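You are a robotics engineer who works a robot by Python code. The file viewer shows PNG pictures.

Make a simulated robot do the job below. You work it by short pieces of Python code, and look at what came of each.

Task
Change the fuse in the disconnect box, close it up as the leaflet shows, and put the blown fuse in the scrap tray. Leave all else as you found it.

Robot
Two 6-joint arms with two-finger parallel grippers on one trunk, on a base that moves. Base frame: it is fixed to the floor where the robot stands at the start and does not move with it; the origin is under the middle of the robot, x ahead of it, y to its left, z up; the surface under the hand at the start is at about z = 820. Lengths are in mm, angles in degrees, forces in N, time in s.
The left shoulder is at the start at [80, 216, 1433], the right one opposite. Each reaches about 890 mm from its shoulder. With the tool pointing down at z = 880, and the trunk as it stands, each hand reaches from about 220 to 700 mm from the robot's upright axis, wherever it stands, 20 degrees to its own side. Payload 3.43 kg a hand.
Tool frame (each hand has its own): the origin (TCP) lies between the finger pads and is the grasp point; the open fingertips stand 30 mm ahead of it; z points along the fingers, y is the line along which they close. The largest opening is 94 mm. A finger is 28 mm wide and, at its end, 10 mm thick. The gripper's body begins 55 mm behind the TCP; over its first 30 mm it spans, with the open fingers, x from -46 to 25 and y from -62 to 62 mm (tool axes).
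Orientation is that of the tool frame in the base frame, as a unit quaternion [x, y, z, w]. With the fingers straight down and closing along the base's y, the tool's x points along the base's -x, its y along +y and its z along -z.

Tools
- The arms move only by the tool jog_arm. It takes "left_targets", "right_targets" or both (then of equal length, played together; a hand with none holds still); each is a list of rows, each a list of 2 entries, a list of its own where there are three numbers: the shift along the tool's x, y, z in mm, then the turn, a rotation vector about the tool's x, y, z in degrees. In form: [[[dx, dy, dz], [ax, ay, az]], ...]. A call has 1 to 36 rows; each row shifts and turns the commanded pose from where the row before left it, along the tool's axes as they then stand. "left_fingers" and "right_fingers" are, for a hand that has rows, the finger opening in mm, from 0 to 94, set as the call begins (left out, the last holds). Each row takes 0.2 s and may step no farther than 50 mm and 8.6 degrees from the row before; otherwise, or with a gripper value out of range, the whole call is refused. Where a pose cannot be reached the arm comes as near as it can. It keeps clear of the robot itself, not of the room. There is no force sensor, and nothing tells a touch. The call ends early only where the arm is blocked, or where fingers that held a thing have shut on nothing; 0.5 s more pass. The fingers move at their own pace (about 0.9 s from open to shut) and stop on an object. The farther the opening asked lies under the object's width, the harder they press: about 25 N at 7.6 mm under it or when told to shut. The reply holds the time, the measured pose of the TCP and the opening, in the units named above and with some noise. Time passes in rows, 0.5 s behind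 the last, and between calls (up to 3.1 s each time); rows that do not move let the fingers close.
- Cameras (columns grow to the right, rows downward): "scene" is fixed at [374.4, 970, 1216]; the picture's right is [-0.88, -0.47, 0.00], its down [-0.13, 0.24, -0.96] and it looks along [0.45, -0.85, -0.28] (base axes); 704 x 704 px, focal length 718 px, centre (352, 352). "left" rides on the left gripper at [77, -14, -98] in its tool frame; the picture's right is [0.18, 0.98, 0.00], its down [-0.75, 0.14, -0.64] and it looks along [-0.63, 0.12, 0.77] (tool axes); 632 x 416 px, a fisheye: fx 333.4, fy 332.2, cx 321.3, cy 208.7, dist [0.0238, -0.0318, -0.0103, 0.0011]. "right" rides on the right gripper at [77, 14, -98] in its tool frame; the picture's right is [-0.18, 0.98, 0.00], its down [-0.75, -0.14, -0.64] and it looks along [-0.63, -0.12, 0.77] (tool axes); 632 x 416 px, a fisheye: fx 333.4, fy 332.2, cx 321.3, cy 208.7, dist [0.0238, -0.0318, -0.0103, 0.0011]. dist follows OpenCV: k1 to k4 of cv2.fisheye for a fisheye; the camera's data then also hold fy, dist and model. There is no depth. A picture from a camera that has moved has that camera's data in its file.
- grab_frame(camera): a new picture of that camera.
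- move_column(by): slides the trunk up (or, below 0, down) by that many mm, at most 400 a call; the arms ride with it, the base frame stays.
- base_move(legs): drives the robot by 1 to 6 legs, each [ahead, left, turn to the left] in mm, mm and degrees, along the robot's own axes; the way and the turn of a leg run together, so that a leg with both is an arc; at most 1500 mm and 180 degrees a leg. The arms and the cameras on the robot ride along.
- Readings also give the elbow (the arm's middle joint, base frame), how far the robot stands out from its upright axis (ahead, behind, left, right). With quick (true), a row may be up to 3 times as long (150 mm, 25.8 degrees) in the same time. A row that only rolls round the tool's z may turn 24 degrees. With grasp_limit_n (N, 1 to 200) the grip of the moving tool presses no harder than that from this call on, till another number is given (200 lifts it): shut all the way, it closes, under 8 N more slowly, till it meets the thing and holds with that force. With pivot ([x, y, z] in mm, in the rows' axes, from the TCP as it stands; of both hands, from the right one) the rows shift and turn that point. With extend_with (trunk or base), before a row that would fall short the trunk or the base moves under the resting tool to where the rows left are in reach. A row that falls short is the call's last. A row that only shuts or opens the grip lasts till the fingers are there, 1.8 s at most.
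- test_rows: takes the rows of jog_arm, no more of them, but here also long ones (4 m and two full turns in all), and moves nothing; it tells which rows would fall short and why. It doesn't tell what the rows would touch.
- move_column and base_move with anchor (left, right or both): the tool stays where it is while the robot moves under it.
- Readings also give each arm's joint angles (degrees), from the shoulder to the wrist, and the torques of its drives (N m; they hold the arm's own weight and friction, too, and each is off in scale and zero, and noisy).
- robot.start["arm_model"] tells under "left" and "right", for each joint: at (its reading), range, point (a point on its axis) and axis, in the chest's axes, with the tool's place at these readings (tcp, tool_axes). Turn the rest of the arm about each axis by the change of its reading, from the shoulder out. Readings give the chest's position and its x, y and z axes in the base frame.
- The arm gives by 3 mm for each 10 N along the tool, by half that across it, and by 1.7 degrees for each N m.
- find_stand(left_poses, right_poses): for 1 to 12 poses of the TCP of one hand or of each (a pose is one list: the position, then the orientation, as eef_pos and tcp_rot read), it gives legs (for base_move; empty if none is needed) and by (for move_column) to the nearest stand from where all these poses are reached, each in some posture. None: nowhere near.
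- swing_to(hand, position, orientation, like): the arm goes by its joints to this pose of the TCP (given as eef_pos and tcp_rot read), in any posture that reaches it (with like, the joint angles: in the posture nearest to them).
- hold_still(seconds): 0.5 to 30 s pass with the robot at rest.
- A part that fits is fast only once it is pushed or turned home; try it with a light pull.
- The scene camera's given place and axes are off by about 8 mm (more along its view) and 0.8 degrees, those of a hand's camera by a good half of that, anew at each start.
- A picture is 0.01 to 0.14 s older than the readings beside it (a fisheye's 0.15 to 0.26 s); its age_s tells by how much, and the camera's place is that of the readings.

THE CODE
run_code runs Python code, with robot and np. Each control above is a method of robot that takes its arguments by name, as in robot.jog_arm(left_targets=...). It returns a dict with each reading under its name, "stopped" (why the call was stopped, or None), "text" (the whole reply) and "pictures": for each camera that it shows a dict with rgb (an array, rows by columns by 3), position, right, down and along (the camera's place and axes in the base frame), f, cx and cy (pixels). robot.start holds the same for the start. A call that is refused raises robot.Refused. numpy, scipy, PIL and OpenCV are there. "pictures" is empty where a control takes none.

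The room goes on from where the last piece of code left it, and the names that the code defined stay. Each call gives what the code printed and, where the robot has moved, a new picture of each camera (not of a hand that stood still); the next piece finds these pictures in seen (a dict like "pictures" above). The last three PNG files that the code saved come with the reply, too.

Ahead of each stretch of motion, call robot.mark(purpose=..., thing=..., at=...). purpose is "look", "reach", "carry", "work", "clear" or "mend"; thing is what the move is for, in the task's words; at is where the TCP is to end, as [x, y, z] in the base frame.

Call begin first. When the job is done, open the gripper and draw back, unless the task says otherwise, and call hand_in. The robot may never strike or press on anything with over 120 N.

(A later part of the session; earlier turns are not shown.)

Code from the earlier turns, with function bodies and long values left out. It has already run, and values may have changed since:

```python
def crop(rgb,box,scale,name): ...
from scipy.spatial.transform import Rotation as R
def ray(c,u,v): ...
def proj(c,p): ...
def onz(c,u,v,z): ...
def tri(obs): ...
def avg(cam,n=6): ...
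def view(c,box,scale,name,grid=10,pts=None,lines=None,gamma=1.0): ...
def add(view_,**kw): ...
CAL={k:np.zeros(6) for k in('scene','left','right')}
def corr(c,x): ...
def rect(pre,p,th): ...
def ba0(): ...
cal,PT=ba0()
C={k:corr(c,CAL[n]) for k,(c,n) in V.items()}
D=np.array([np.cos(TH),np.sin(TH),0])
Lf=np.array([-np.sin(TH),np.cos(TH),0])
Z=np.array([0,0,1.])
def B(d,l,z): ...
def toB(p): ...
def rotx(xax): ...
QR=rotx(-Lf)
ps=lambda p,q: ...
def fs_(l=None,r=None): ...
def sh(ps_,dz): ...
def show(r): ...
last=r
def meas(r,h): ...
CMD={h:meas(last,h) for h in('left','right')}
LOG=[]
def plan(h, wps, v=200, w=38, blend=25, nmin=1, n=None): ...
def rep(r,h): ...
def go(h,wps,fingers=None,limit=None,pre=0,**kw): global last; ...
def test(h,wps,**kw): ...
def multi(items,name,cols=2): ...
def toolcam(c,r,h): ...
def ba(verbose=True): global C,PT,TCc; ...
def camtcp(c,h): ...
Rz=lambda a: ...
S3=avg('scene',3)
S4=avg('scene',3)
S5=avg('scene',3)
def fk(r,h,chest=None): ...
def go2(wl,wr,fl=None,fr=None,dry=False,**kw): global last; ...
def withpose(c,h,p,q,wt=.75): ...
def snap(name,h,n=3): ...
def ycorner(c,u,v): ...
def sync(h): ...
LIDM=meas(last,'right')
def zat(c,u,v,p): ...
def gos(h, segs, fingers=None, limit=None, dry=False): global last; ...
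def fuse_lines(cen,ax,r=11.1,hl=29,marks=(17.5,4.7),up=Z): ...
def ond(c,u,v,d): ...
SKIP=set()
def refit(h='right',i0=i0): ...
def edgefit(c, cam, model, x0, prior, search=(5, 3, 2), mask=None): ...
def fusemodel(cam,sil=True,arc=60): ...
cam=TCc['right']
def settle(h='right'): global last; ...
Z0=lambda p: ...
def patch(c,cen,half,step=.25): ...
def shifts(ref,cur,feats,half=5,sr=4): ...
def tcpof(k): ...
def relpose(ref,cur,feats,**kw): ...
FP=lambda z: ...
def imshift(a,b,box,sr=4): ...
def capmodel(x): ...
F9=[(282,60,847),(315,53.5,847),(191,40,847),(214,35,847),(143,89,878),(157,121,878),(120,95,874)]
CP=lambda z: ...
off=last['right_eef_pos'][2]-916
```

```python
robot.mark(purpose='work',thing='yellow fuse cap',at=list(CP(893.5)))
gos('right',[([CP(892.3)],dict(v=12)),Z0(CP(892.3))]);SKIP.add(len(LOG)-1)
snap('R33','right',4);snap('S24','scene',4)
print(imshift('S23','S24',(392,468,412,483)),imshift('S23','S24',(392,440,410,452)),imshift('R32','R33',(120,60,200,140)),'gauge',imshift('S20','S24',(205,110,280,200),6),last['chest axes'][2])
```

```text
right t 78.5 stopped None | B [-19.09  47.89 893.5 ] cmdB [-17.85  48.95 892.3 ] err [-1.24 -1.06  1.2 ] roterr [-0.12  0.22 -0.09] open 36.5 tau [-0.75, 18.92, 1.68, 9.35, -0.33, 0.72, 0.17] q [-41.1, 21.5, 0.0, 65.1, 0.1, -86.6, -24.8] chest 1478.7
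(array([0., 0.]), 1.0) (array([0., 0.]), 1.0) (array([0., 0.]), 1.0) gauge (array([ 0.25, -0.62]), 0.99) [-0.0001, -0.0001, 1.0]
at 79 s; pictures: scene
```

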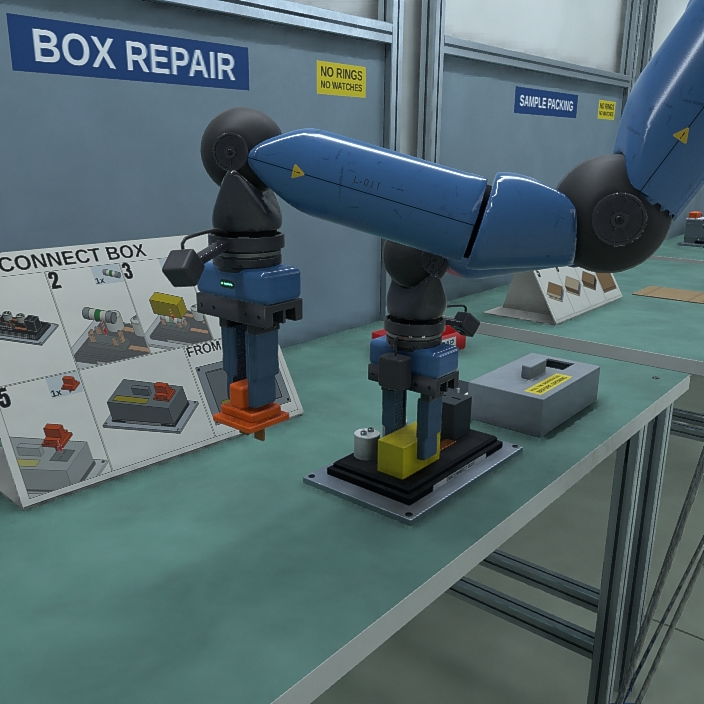

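```python
gos('right',[([CP(894.0)],dict(v=6)),Z0(CP(894.0))]);SKIP.add(len(LOG)-1)
snap('R34','right',4);snap('S25','scene',4)
print(imshift('S23','S25',(392,468,412,483)),imshift('S23','S25',(392,440,410,452)),imshift('R32','R34',(120,60,200,140)),'gauge',imshift('S20','S25',(205,110,280,200),6),last['chest axes'][2])
```

```text
right t 79.2 stopped None | B [-19.09  47.89 893.5 ] cmdB [-17.85  48.95 894.  ] err [-1.24 -1.06 -0.5 ] roterr [-0.21  0.14 -0.09] open 36.5 tau [-0.88, 19.11, 1.61, 10.9, -0.26, -0.15, 0.21] q [-41.1, 21.3, 0.0, 65.4, 0.0, -86.7, -24.8] chest 1478.4
(array([0., 0.]), 1.0) (array([0., 0.]), 1.0) (array([0., 0.]), 1.0) gauge (array([-0.38,  0.  ]), 0.99) [0.0004, 0.0003, 1.0]
at 79 s; pictures: scene
```

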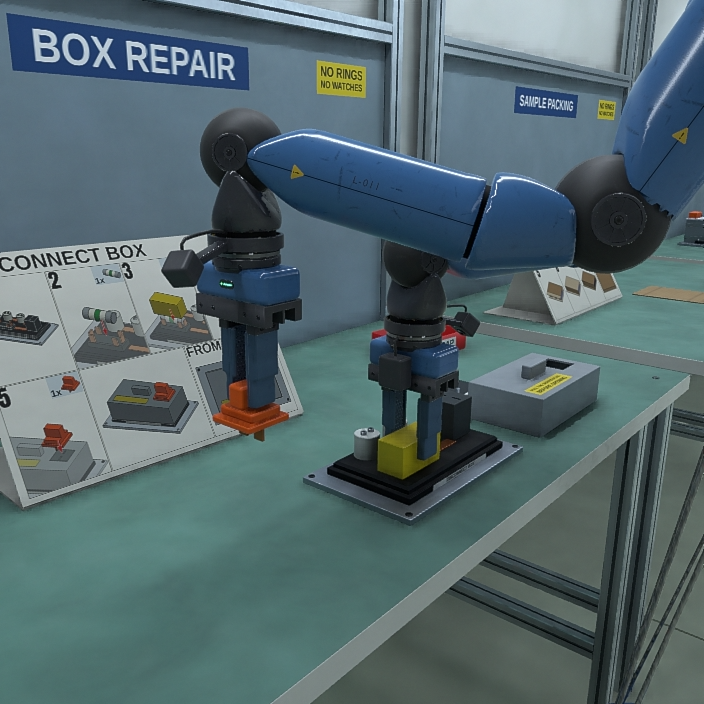

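```python
robot.mark(purpose='clear',thing='yellow fuse cap',at=list(CP(945)))
go('right',None,fingers=45)
snap('R35','right',4);snap('S26','scene',4)
print(imshift('S23','S26',(392,468,412,483)),imshift('S23','S26',(392,440,410,452)),imshift('R32','R35',(120,60,200,140)),'gauge',imshift('S20','S26',(205,110,280,200),6),last['chest axes'][2])
```

```text
right t 80.2 stopped None | B [-18.01  48.12 893.6 ] cmdB [-17.85  48.95 894.  ] err [-0.16 -0.83 -0.4 ] roterr [-0.12  0.22 -0.09] open 45.3 tau [-1.99, 16.57, 1.83, 8.78, -0.13, 0.07, 0.16] q [-41.0, 21.4, 0.0, 65.4, 0.0, -86.8, -24.9] chest 1478.6
(array([0., 0.]), 1.0) (array([-0.12, -0.12]), 0.97) (array([ 3.12, -1.75]), 0.99) gauge (array([-0.25,  0.12]), 0.99) [0.0004, 0.0002, 1.0]
at 80 s; pictures: scene, right
```

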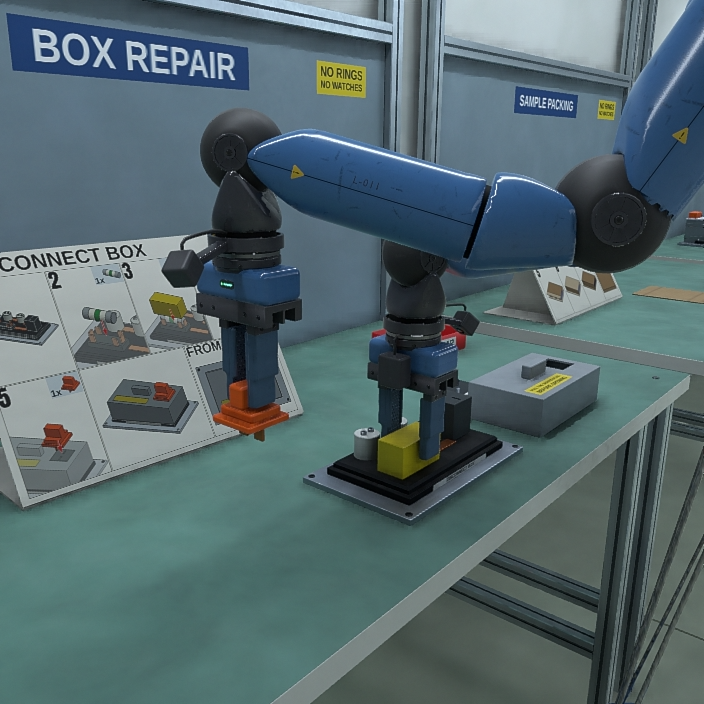

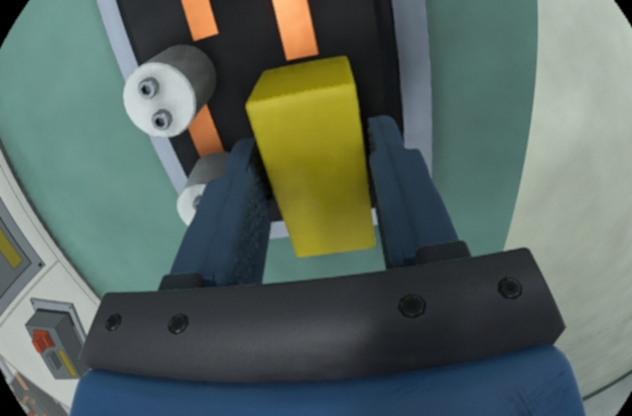

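```python
for k in('R8','R32','R33','R34','R35'):print(k,edgefit(C[k],cam,capmodel,np.r_[0,.5,8,0,0,0.],np.array([3,3,3,.3,.3,1.])))
print('hand in scene',imshift('S25','S26',(372,340,455,372)),imshift('S23','S25',(372,340,455,372)))
FC=[(239.5,102.5,885),(350.5,80.5,885),(372.5,245,885),(293,255.7,885),(260,68,845),(343,52.5,845),(191,38,847),(214,33,847),(143,87,878),(157,119,878)]
o=shifts('R8','R35',FC,half=3)
```

```text
R8 (array([-0.22,  0.18,  8.2 ,  0.06,  0.44, -0.42]), np.int64(78), np.float64(0.2002574218769281))
R32 (array([-1.13,  0.5 ,  7.09,  0.  , -0.03, -0.42]), np.int64(78), np.float64(0.149192834457154))
R33 (array([-1.17,  0.51,  7.11,  0.04,  0.02, -0.41]), np.int64(78), np.float64(0.1849167375742581))
R34 (array([-1.15,  0.5 ,  7.14,  0.03, -0.04, -0.39]), np.int64(78), np.float64(0.19319256455045686))
R35 (array([-1.21,  1.44,  8.26,  0.12,  0.06, -0.39]), np.int64(78), np.float64(0.1894993182481914))
hand in scene (array([-0.75, -1.  ]), 0.96) (array([0., 0.]), 0.99)
   (239.5, 102.5) [  0.29  12.27 885.  ] [-0.75 -0.5 ] 0.99
   (350.5, 80.5) [-36.48  12.01 885.  ] [-1.   -0.25] 0.99
   (372.5, 245) [-36.2   87.36 885.  ] [-0.25  0.25] 0.94
   (293, 255.7) [  0.41  87.9  885.  ] [-0.75  0.  ] 1.0
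   (260, 68) [  0.1   12.07 845.  ] [-1.  -0.5] 1.0
   (343, 52.5) [-36.14  12.29 845.  ] [-1.25 -0.25] 0.99
   (191, 38) [ 25.33  -9.91 847.  ] [-0.75 -0.5 ] 1.0
   (214, 33) [ 14.68  -8.89 847.  ] [-0.75 -0.5 ] 1.0
   (143, 87) [ 36.97  -1.43 878.  ] [-0.5 -0.5] 0.98
   (157, 119) [ 36.81  12.56 878.  ] [-0.75 -0.5 ] 0.98
at 80 s; pictures: none, as the robot has not moved
```

```python
i1=[i for i,l in enumerate(LOG) if abs(l[2]['clock']-65.3)<.05][0]
refit(i0=i1)
robot.mark(purpose='reach',thing='lid of the disconnect box',at=list(B(-16.4,-285.7,908.7)))
hp=B(-16.4,-285.7,934);QLID=Rz(-.2)*QR
print(np.degrees((CMD['right'][1]*QR.inv()).as_rotvec()),np.degrees((LIDM[1]*QR.inv()).as_rotvec()))
gos('right',[([CP(948),(B(-16.4,-285.7,950),QLID),hp],dict(v=190,blend=22)),Z0(hp)])
snap('R36','right',4)
FL=[(363,88.6,878),(427.4,81,878),(232,55,878),(354,31,878),(385,112,878),(411,110,878)]
dv=relpose('R5','R36',FL,half=4,sr=6)
print(toB(onz(C['R36'],*ycorner(C['R36'],*proj(C['R36'],onz(C['R6'],370.5,87.5,878))[0]),878)),toB(onz(C['R6'],370.5,87.5,878)))
```

```text
refit [-0.85 -0.22  0.61 -0.12  0.16 -0.05] rms [0.45 0.74 0.84 0.05 0.07 0.  ]
[ 0.09  0.01 -0.23] [-0.32  0.03 -0.19]
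right t 83.0 stopped None | B [ -15.14 -286.07  932.3 ] cmdB [ -16.4 -285.7  934. ] err [ 1.26 -0.37 -1.7 ] roterr [ 0.23 -0.11  0.08] open 45.3 tau [-1.91, 3.21, 1.43, 9.38, -0.22, 0.12, 0.18] q [-2.2, -20.0, 0.0, 118.9, 0.2, -98.8, -63.8] chest 1478.6
   (363, 88.6) [ -36.36 -311.95  878.  ] [-2.  -1.5] 1.0
   (427.4, 81) [ -62.31 -311.85  878.  ] [-1.5 -1.5] 0.99
   (232, 55) [  10.12 -335.64  878.  ] [-2.5  -0.75] 1.0
   (354, 31) [ -36.27 -335.3   878.  ] [-1.75 -1.  ] 1.0
   (385, 112) [ -43.98 -300.55  878.  ] [-1.75 -1.75] 0.95
   (411, 110) [ -54.82 -299.96  878.  ] [-1.75 -1.75] 0.98
ref tcp [ -13.06 -285.57  908.6 ] cur (vision) [ -13.08 -285.17  934.67] diff [-0.02  0.39 26.07] rot diff [ 0.55 -0.16 -0.04]
[ -38.26 -313.24  878.  ] [ -39.45 -312.14  878.  ]
at 83 s; pictures: scene, right
```

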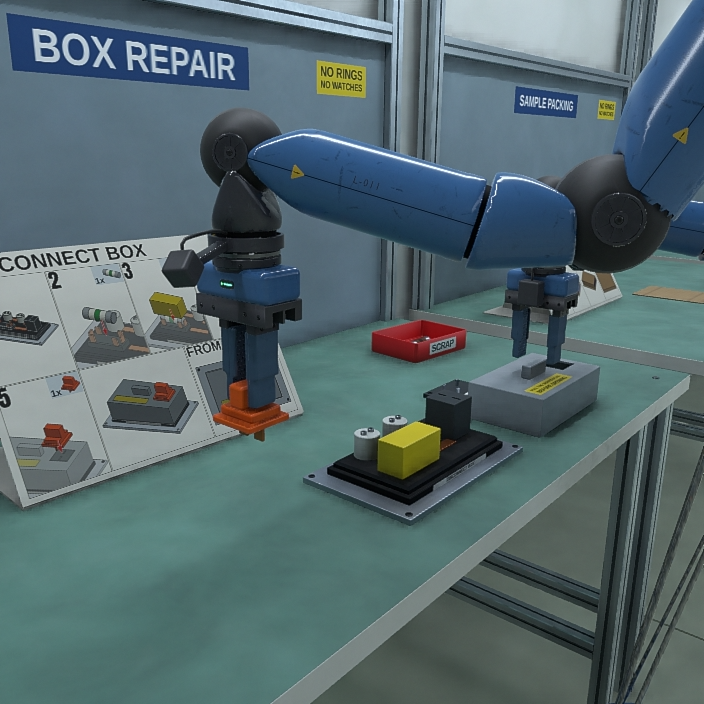

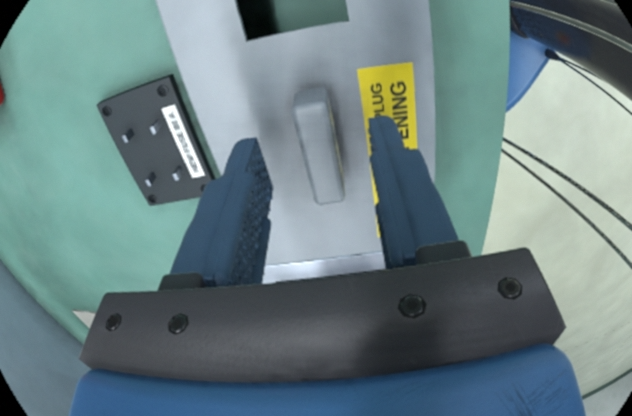

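```python
gos('right',[([B(-16.4,-286,909.2)],dict(v=55))])
go('right',None,fingers=0)
snap('R37','right',4)
print([ycorner(C[k],363,88)+ycorner(C[k],428,81) for k in('R3','R37')])
assert 14<last['right_opening']<17
refit(i0=i1)
robot.mark(purpose='carry',thing='lid of the disconnect box',at=list(B(1.8,8,926)))
p0=toB(CMD['right'][0]);hp=B(1.8,8,992)
gos('right',[([B(p0[0],p0[1],960),B(0,-225,1003),B(1.8,8,1003),hp],dict(v=170,blend=25)),Z0(hp)])
snap('R38','right',4);snap('S27','scene',4)
print([ycorner(C[k],363,88)+ycorner(C[k],428,81) for k in('R4','R38')])
multi([(C['R4'],(200,0,480,130),2.5,dict(grid=20,gamma=.7)),(C['R38'],(200,0,480,130),2.5,dict(grid=20,gamma=.7))],'a.png')
view(C['S27'],(295,305,535,535),5,'b.png',gamma=.7)
```

```text
right t 84.3 stopped None | B [ -15.68 -286.39  909.1 ] cmdB [ -16.4 -286.   909.2] err [ 0.72 -0.39 -0.1 ] roterr [ 0.23 -0.11  0.08] open 45.3 tau [-1.42, 3.94, 2.1, 8.79, -0.05, 0.24, 0.18] q [-2.3, -20.0, 0.0, 114.7, 0.1, -94.5, -63.8] chest 1478.5
right t 85.2 stopped None | B [ -15.76 -286.51  908.6 ] cmdB [ -16.4 -286.   909.2] err [ 0.64 -0.51 -0.6 ] roterr [ 0.23 -0.11  0.08] open 15.7 tau [-1.6, 3.59, 1.96, 9.01, 0.09, 0.2, 0.13] q [-2.3, -20.0, 0.0, 114.6, 0.1, -94.5, -63.8] chest 1478.5
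[(363.05877685546875, 88.65959167480469, 427.3880615234375, 81.0246810913086), (362.7339782714844, 89.80268096923828, 427.08758544921875, 81.94161224365234)]
refit [ 0.12 -0.18 -0.1   0.09 -0.04  0.06] rms [0.43 0.63 0.78 0.14 0.07 0.06]
right t 88.5 stopped None | B [  2.29   8.05 991.7 ] cmdB [  1.8   8.  992. ] err [ 0.49  0.05 -0.3 ] roterr [ 0.14 -0.06  0.02] open 15.7 tau [-1.34, 17.55, 2.06, 8.97, -0.11, 0.09, 0.17] q [-36.6, 16.9, 0.0, 89.7, 0.1, -106.4, -29.4] chest 1478.5
[(362.94384765625, 88.68000030517578, 427.3385925292969, 80.97318267822266), (362.920654296875, 89.66399383544922, 427.200439453125, 81.92849731445312)]
at 88 s; pictures: scene, right, a.png, b.png
```

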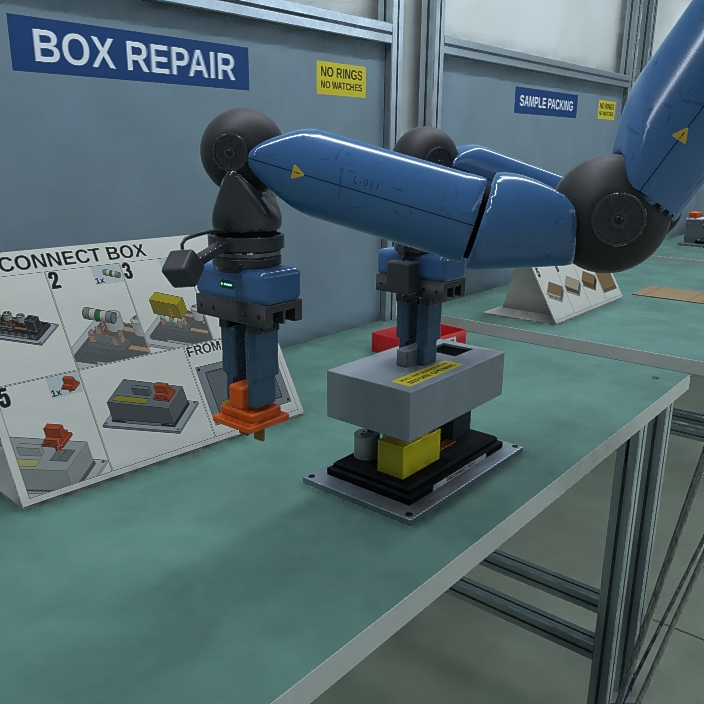

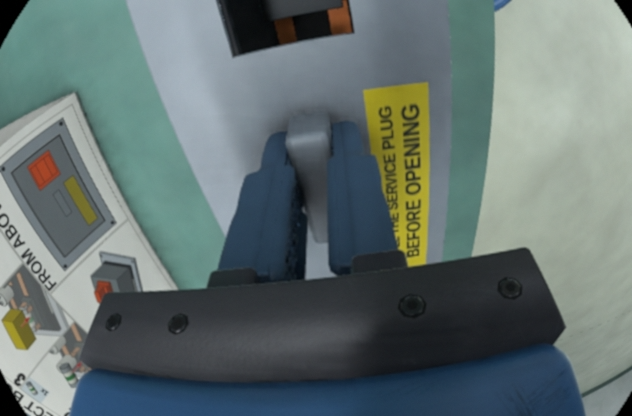

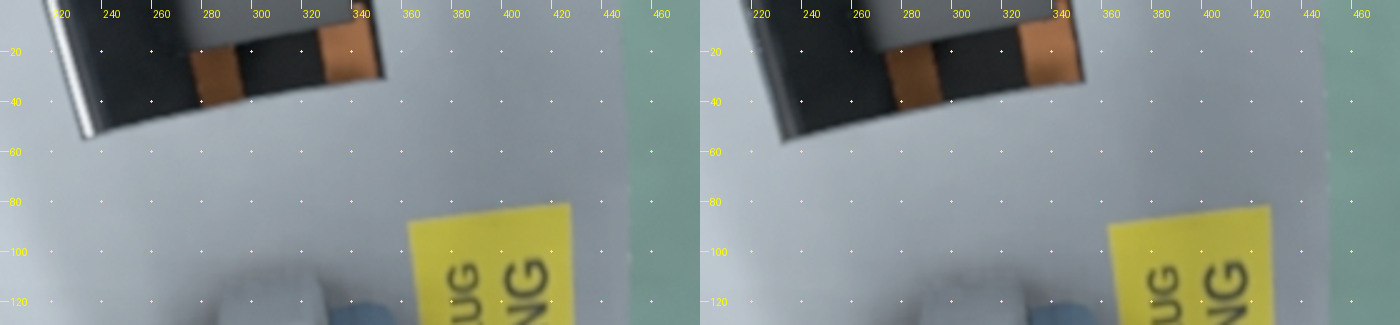

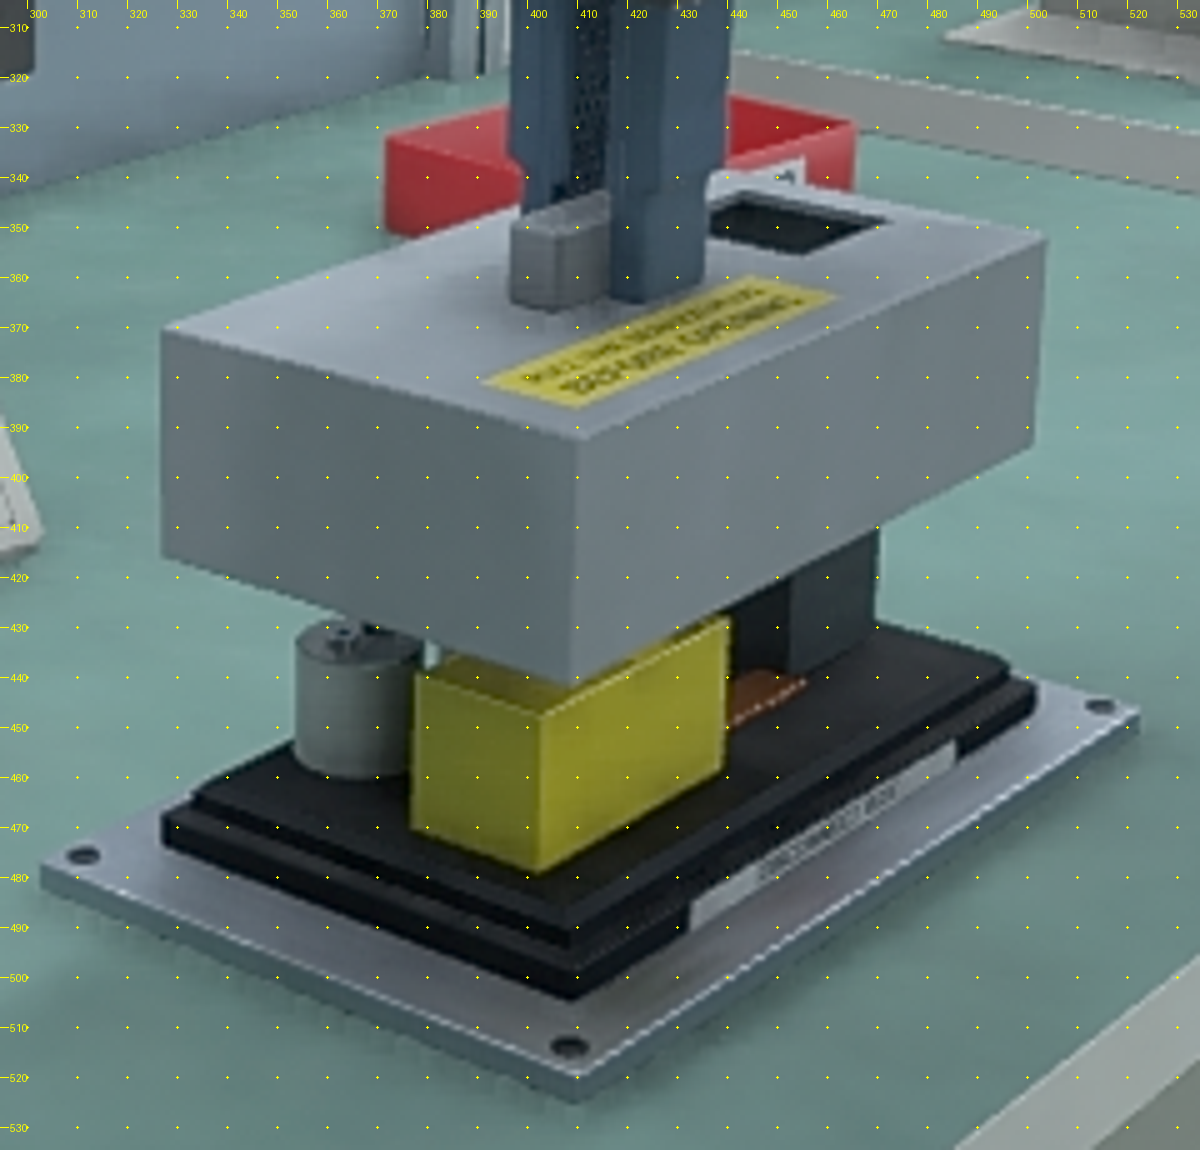

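```python
def lidmodel(x):
    Rm=R.from_rotvec(np.radians(x[3:6]));P=[];Tn=[];c0=(PT['lNL']+PT['lFR'])/2
    K={k:PT['l'+k]-c0 for k in('NL','NR','FL','FR')};dz=-57.2*Z
    def e(p0,p1,n,a=.06,b=.94):
        for t in np.linspace(a,b,n):P.append(p0+t*(p1-p0));Tn.append((p1-p0)/np.linalg.norm(p1-p0))
    e(K['NL'],K['NR'],30);e(K['NL'],K['FL'],25);e(K['FL'],K['FR'],15,.05,.4)
    e(K['NL']+dz,K['NR']+dz,30);e(K['NL']+dz,K['FL']+dz,25)
    for k in('NL','NR','FL'):e(K[k],K[k]+dz,20)
    return Rm.apply(P)+c0+x[0]*D+x[1]*Lf+x[2]*Z,Rm.apply(Tn)
def lidfit(k,z,pz=1): return edgefit(C[k],C[k],lidmodel,np.r_[0,0,z,0,0,0.],np.array([3,3,pz,.5,.5,.5]),search=(3,2,1.5))
for k,z in(('S0',0),('S6',0),('S7',76),('S27',66.3)):print(k,lidfit(k,z,.05))
p1=onz(C['R3'],36,126,820.5);print(toB(p1),[toB(onz(C[k],*q,820.5)) for k,q in(('R4',(81,91)),('R38',(77,93)))])
dv=relpose('R3','R38',[(36,127,820.5)],half=6);dv=relpose('R3','R4',[(36,127,820.5)],half=6)
print([toB(onz(C[k],*q,847)) for k,q in(('R4',(297,38.5)),('R38',(296.7,39.5)),('R4',(330,33)),('R38',(330,34.5)),('R7',(250,5)),('R7',(296,5)))])
```

```text
S0 (array([-0.72,  0.6 , -0.01,  0.04, -0.19,  0.01]), np.int64(182), np.float64(0.1130881843365637))
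S6 (array([-0.32,  0.81, -0.  ,  0.03, -0.38,  0.11]), np.int64(185), np.float64(0.1015767541864403))
S7 (array([ 0.51,  0.77, 76.02,  0.01, -0.42,  0.07]), np.int64(185), np.float64(0.114042587514475))
S27 (array([ 0.2 ,  3.78, 66.28, -0.01, -0.43,  0.31]), np.int64(182), np.float64(0.11260862034019117))
[239.76 -34.43 820.5 ] [array([240.48, -34.99, 820.5 ]), array([237.54, -33.78, 820.5 ])]
   (36, 127) [240.41 -33.6  820.5 ] [-1.   -1.25] 0.98
ref tcp [  1.46   8.43 925.42] cur (vision) [  2.66   9.18 992.08] diff [ 1.2   0.75 66.67] rot diff [ 0.55 -0.15  0.09]
   (36, 127) [240.41 -33.6  820.5 ] [-0.25 -0.75] 0.97
ref tcp [  1.46   8.43 925.42] cur (vision) [   2.19    8.31 1001.85] diff [ 0.73 -0.12 76.44] rot diff [ 0.04 -0.01  0.01]
[array([ 13.39, -22.1 , 847.  ]), array([ 12.91, -21.26, 847.  ]), array([-10.88, -21.69, 847.  ]), array([-10.53, -20.49, 847.  ]), array([ 14.12, -20.36, 847.  ]), array([-11.36, -13.99, 847.  ])]
at 88 s; pictures: none, as the robot has not moved
```

```python
LP=lambda z:B(0.55,6.6,z);QLID2=Rz(-.15)*CMD['right'][1]
gos('right',[([(LP(980),QLID2),LP(937)],dict(v=60,blend=3)),Z0(LP(937))])
snap('R39','right',4);snap('S28','scene',4)
print(lidfit('S28',last['right_eef_pos'][2]-925.5,.05))
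dv=relpose('R3','R39',[(36,127,820.5)],half=6)
multi([(C['R3'],(200,0,380,90),4,dict(grid=20,gamma=.7)),(C['R39'],(200,0,380,90),4,dict(grid=20,gamma=.7))],'a.png')
view(C['S28'],(295,345,535,535),5,'b.png',gamma=.7)
```

```text
right t 90.0 stopped None | B [  1.48   8.49 936.9 ] cmdB [  0.55   6.6  937.  ] err [ 0.93  1.89 -0.1 ] roterr [ 0.14 -0.07  0.17] open 15.7 tau [-1.43, 16.24, 2.02, 10.41, -0.06, 0.13, 0.19] q [-36.7, 15.6, 0.0, 81.6, 0.1, -97.0, -29.3] chest 1478.5
(array([-2.72,  3.88, 11.37,  0.06, -0.38,  0.31]), np.int64(185), np.float64(0.10200945564331798))
   (36, 127) [240.41 -33.6  820.5 ] [ 0.25 -0.25] 0.99
ref tcp [  1.46   8.43 925.42] cur (vision) [  1.06   8.34 936.73] diff [-0.4  -0.09 11.32] rot diff [ 0.55 -0.11  0.04]
at 90 s; pictures: scene, right, a.png, b.png
```

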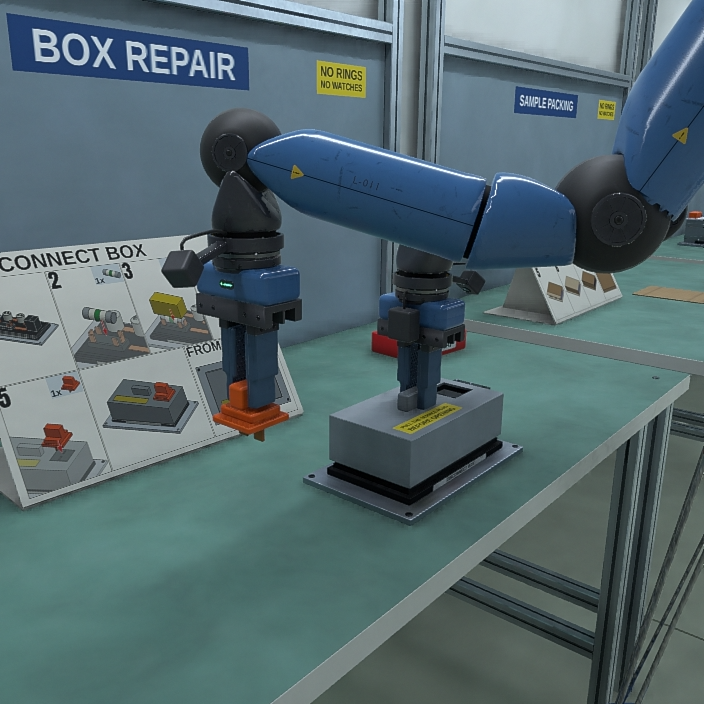

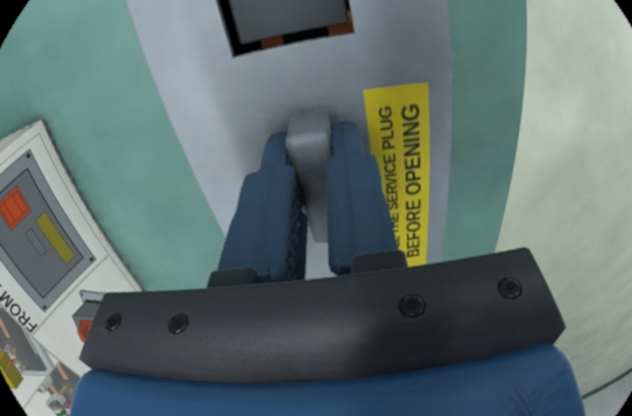

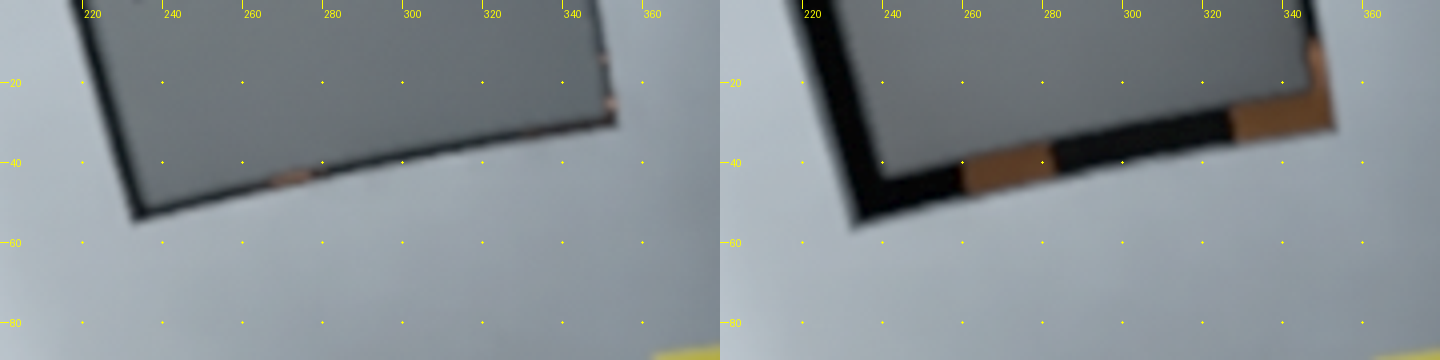

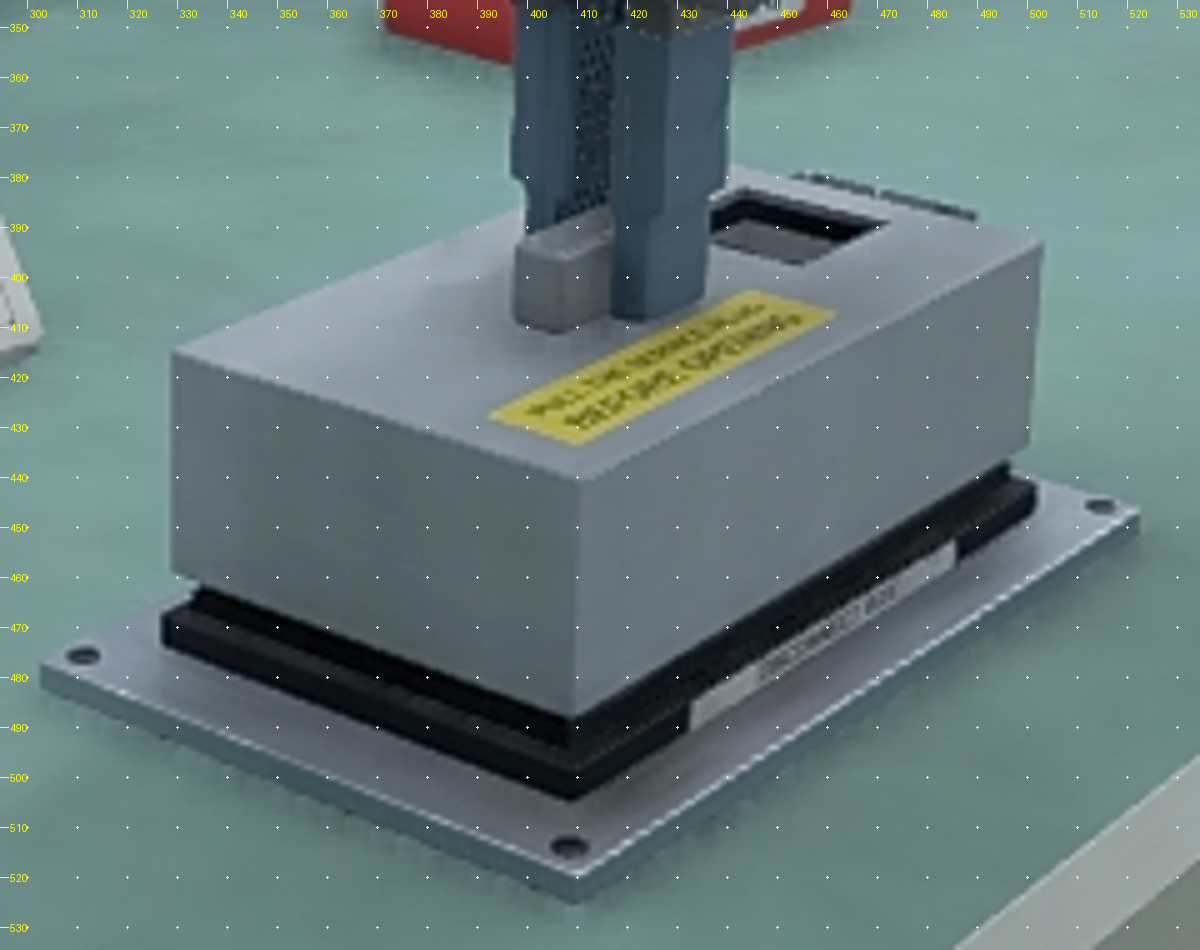

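```python
def rel(hole,sock,dz,zl=30.7):
    H=np.array([onz(cam,*q,zl) for q in hole]);S_=np.array([onz(cam,*q,zl+dz) for q in sock])
    d=(H-S_).mean(0);return np.array([-d[1],-d[0]]),np.linalg.norm(S_[0]-S_[1]).round(2)
r0=rel([(232.3,55.5),(354,30.8)],[(236,51.5),(351,28)],0.3);print(r0)
for dz in(9,10,11):
    r1=rel([(232,57),(353.7,32.2)],[(239.8,44.3),(347.3,22)],dz+.3);print(dz,'hand',r1[0]-r0[0],r1[1],'scene',lidfit('S28',dz,.02)[0][:2]-[-.55,.7])
```

```text
(array([0.43, 1.15]), np.float64(43.64))
9 hand [-0.2   1.63] 43.37 scene [ 0.54 -0.79]
10 hand [-0.31  1.48] 43.69 scene [-0.59  0.85]
11 hand [-0.43  1.34] 44.02 scene [-1.75  2.55]
at 90 s; pictures: none, as the robot has not moved
```

```python
LP=lambda z:B(0.9,5.6,z)
gos('right',[([LP(935.5),LP(927.5)],dict(v=15,blend=.5))])
snap('S29','scene',3);x=lidfit('S29',0.5,.02)[0];print(x)
if abs(x[1])<3.5:
    robot.mark(purpose='work',thing='lid of the disconnect box',at=list(LP(926)))
    gos('right',[([LP(918)],dict(v=22)),Z0(LP(918))]);SKIP.add(len(LOG)-1)
snap('R40','right',4);snap('S30','scene',4)
print(lidfit('S30',0,.02),lidfit('S0',0,.02),'gauge',imshift('S26','S30',(205,110,280,200),6))
multi([(C['R3'],(200,0,380,90),4,dict(grid=20,gamma=.7)),(C['R40'],(200,0,380,90),4,dict(grid=20,gamma=.7))],'a.png')
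```

```text
right t 91.4 stopped None | B [  0.76   6.6  925.4 ] cmdB [  0.9   5.6 927.5] err [-0.14  1.   -2.1 ] roterr [ 0.14 -0.07  0.17] open 15.7 tau [-2.3, 16.01, 2.27, 9.63, -0.11, 0.17, 0.12] q [-36.6, 15.5, 0.0, 80.0, 0.1, -95.3, -29.4] chest 1478.5
[-0.77  0.09  0.5  -0.03 -0.44  0.18]
right t 92.5 stopped None | B [  1.92   5.92 925.9 ] cmdB [  0.9   5.6 918. ] err [1.02 0.32 7.9 ] roterr [ 0.14 -0.07  0.17] open 15.7 tau [-2.5, 10.35, 2.19, 5.28, 0.29, 0.89, 0.17] q [-36.6, 15.9, 0.0, 79.1, 0.1, -94.9, -29.5] chest 1477.7
(array([-0.68,  1.16, -0.  ,  0.02, -0.39,  0.18]), np.int64(185), np.float64(0.09799386850059336)) (array([-0.73,  0.61, -0.  ,  0.04, -0.19,  0.01]), np.int64(182), np.float64(0.11353316214280729)) gauge (array([ 2.25, -1.  ]), 0.99)
at 93 s; pictures: scene, right, a.png
```

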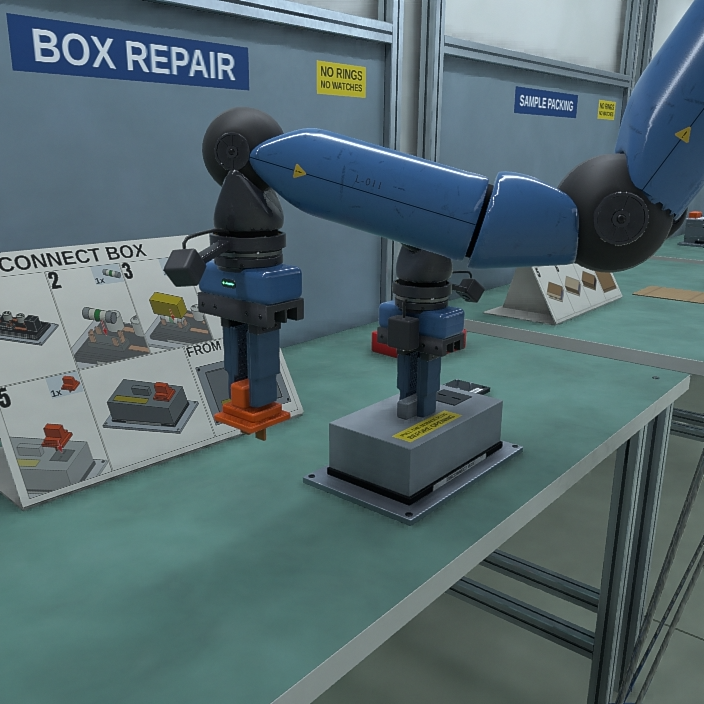

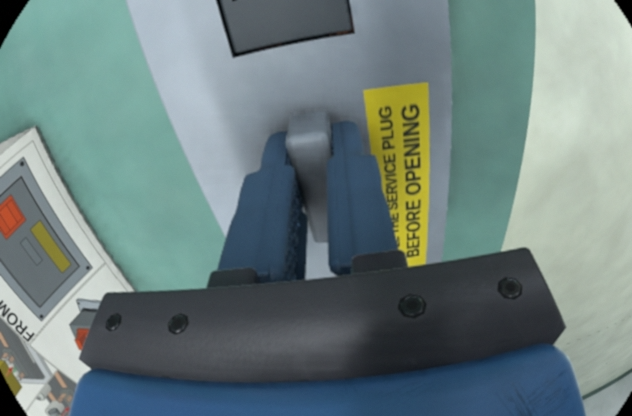

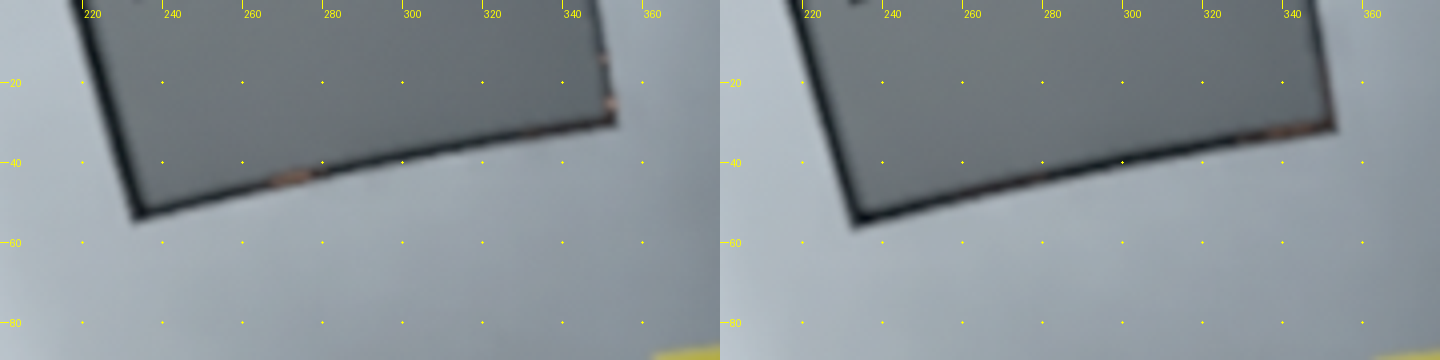

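```python
gos('right',[([LP(926),],dict(v=12)),([LP(928.6)],dict(v=6)),Z0(LP(928.6))]);SKIP.add(len(LOG)-1)
snap('R41','right',4);snap('S31','scene',4)
print(lidfit('S31',0,.02),imshift('S30','S31',(325,415,415,460)),imshift('R40','R41',(10,120,90,240)),'gauge',imshift('S26','S31',(205,110,280,200),6),last['chest axes'][2])
```

```text
right t 94.6 stopped None | B [  2.23   6.4  927.5 ] cmdB [  0.9   5.6 928.6] err [ 1.33  0.8  -1.1 ] roterr [ 0.14 -0.07  0.17] open 15.7 tau [-1.82, 16.7, 2.29, 9.69, -0.02, 0.12, 0.11] q [-36.6, 15.5, 0.0, 80.3, 0.1, -95.6, -29.5] chest 1478.2
(array([ 1.83, -3.22,  0.01,  0.18, -0.29,  0.04]), np.int64(185), np.float64(0.20003554898670695)) (array([ 0.25, -2.  ]), 0.99) (array([ 1.38, -0.88]), 1.0) gauge (array([ 0.  , -0.12]), 0.99) [0.0004, 0.0002, 1.0]
at 95 s; pictures: scene
```

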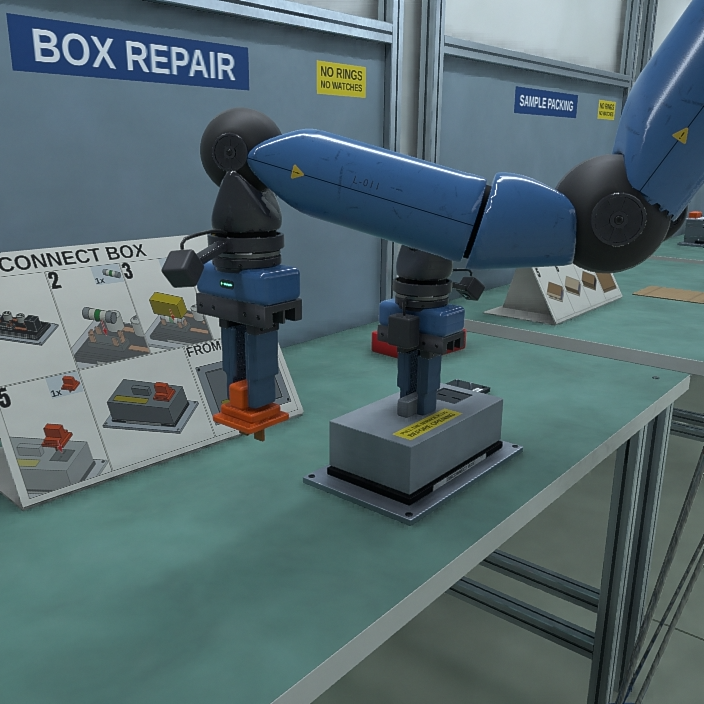

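```python
C['S3']=corr(S3,CAL['scene']);C['S4']=corr(S4,CAL['scene']);C['S5']=corr(S5,CAL['scene'])
for k in('S0','S3','S4','S5','S6','S29','S30'):
    print(k,lidfit(k,0,.02)[0],[imshift('S0',k,b,2) for b in((323,417,338,432),(494,394,508,408),(386,430,414,445),(304,470,318,482))])
multi([(C[k],(205,0,375,70),7,dict(grid=20,gamma=.7)) for k in('R2','R3','R40')],'a.png',1)
```

```text
S0 [-0.73  0.61 -0.    0.04 -0.19  0.01] [(array([0., 0.]), 1.0), (array([0., 0.]), 1.0), (array([0., 0.]), 1.0), (array([0., 0.]), 1.0)]
S3 [-1.03  0.75  0.    0.07 -0.36  0.26] [(array([0., 0.]), 1.0), (array([0., 0.]), 0.79), (array([0., 0.]), 0.99), (array([0., 0.]), 1.0)]
S4 [-0.99  0.69  0.    0.04 -0.37  0.24] [(array([0., 0.]), 1.0), (array([0., 0.]), 0.81), (array([0., 0.]), 0.99), (array([0., 0.]), 1.0)]
S5 [-0.97  0.7   0.    0.06 -0.32  0.27] [(array([0., 0.]), 1.0), (array([ 0.  , -0.12]), 0.89), (array([0., 0.]), 0.99), (array([0., 0.]), 1.0)]
S6 [-0.33  0.82 -0.    0.04 -0.38  0.11] [(array([-0.25, -0.12]), 0.98), (array([-0.25, -0.12]), 0.97), (array([-0.5,  0. ]), 0.97), (array([0., 0.]), 1.0)]
S29 [-0.2  -0.73  0.   -0.01 -0.43  0.15] [(array([ 0.25, -0.5 ]), 0.99), (array([-0.12, -0.38]), 0.97), (array([ 0.12, -0.62]), 0.94), (array([0., 0.]), 1.0)]
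S30 [-0.68  1.16 -0.    0.02 -0.39  0.18] [(array([-0.38,  0.  ]), 0.98), (array([-0.25,  0.  ]), 0.98), (array([-0.25,  0.  ]), 0.98), (array([0., 0.]), 1.0)]
at 95 s; pictures: a.png
```

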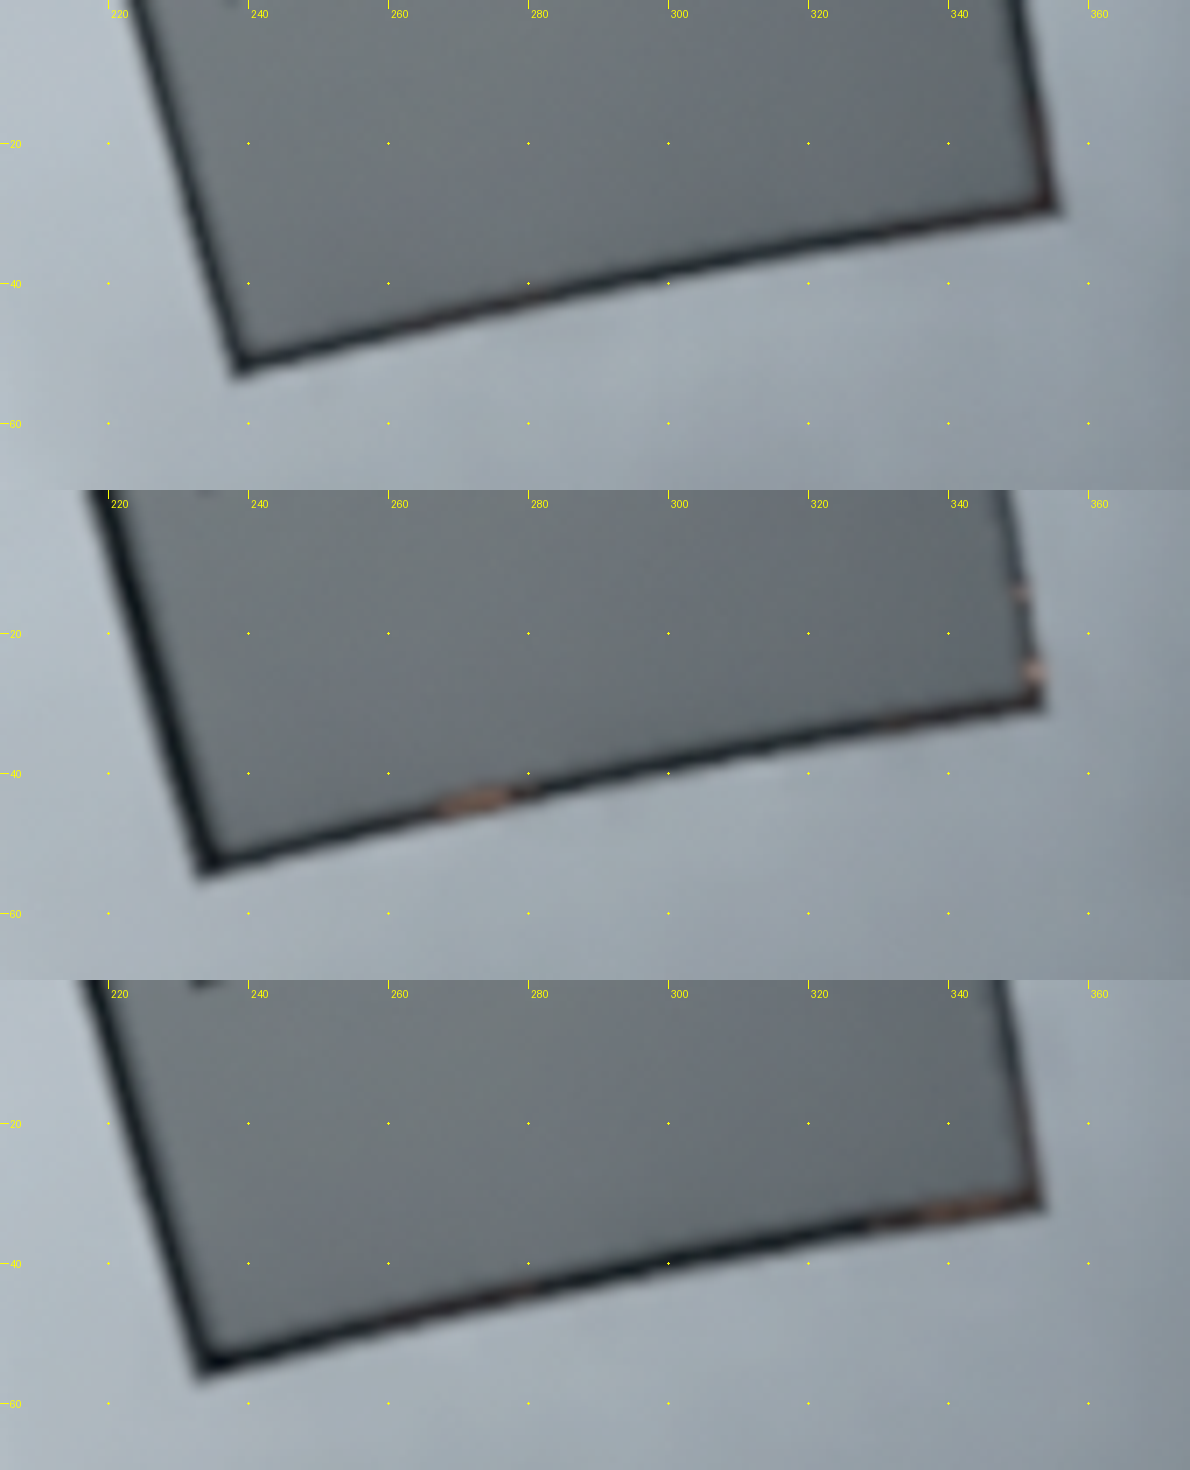

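```python
LP=lambda z:B(0.7,5.4,z)
robot.mark(purpose='mend',thing='lid of the disconnect box',at=list(LP(926)))
gos('right',[([LP(946)],dict(v=45)),([LP(927.5)],dict(v=35))])
assert last['right_eef_pos'][2]<929
gos('right',[([LP(912)],dict(v=22)),Z0(LP(912))]);SKIP.add(len(LOG)-1)
snap('R42','right',4);snap('S32','scene',4)
LB=((323,417,338,432),(494,394,508,408),(386,430,414,445),(304,470,318,482))
print(lidfit('S32',0,.02)[0],[imshift('S0','S32',b,2) for b in LB],'gauge',imshift('S26','S32',(205,110,280,200),6))
print([ycorner(C[k],363,88)+ycorner(C[k],428,81) for k in('R40','R42')])
```

```text
right t 96.1 stopped None | B [  0.46   7.05 926.9 ] cmdB [  0.7   5.4 927.5] err [-0.24  1.65 -0.6 ] roterr [0.07 0.02 0.17] open 15.7 tau [-1.6, 17.03, 1.41, 9.87, -0.15, 0.1, 0.2] q [-36.6, 15.4, 0.0, 80.2, 0.1, -95.5, -29.4] chest 1478.2
right t 97.4 stopped None | B [  0.45   6.12 926.1 ] cmdB [  0.7   5.4 912. ] err [-0.25  0.72 14.1 ] roterr [ 0.04 -0.3   0.1 ] open 15.7 tau [-2.71, 4.8, 1.84, 1.29, 0.5, 1.65, 0.16] q [-36.6, 16.0, 0.0, 78.8, 0.0, -94.8, -29.5] chest 1477.4
[-1.07  0.42 -0.   -0.03 -0.41  0.12] [(array([0.25, 0.  ]), 0.99), (array([0.  , 0.12]), 0.98), (array([0.12, 0.  ]), 0.99), (array([0., 0.]), 1.0)] gauge (array([ 4.25, -1.75]), 0.99)
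[(363.065673828125, 89.93840026855469, 427.33831787109375, 82.09833526611328), (363.04058837890625, 89.87415313720703, 427.4447021484375, 82.28992462158203)]
at 97 s; pictures: scene
```

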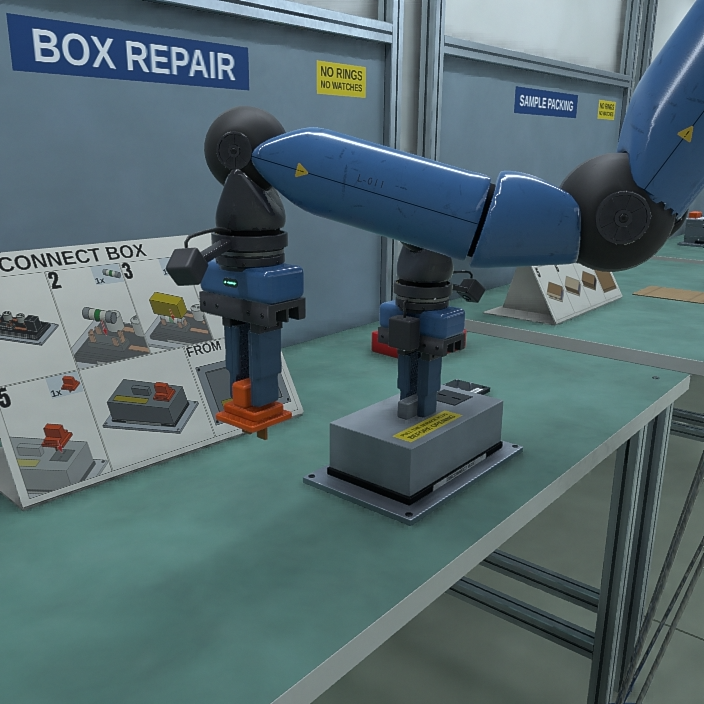

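```python
robot.mark(purpose='work',thing='lid of the disconnect box',at=list(LP(926)))
gos('right',[([LP(924.5)],dict(v=16)),([LP(927)],dict(v=6)),Z0(LP(927))]);SKIP.add(len(LOG)-1)
snap('R43','right',4);snap('S33','scene',4)
print(lidfit('S33',0,.02)[0],[imshift('S0','S33',b,2) for b in LB],'gauge',imshift('S26','S33',(205,110,280,200),6))
```

```text
right t 99.7 stopped None | B [ -0.     5.82 927.  ] cmdB [  0.7   5.4 927. ] err [-0.7   0.42 -0.  ] roterr [0.07 0.02 0.01] open 15.7 tau [-1.02, 16.8, 1.5, 9.71, -0.03, 0.11, 0.14] q [-36.6, 15.4, 0.0, 80.2, 0.1, -95.5, -29.4] chest 1476.9
[-0.24 -1.49  0.    0.09 -0.33  0.05] [(array([ 0.62, -0.88]), 0.98), (array([ 0.62, -0.88]), 0.94), (array([ 0.75, -1.  ]), 0.98), (array([0., 0.]), 1.0)] gauge (array([ 0.  , -0.25]), 0.99)
at 100 s; pictures: scene
```

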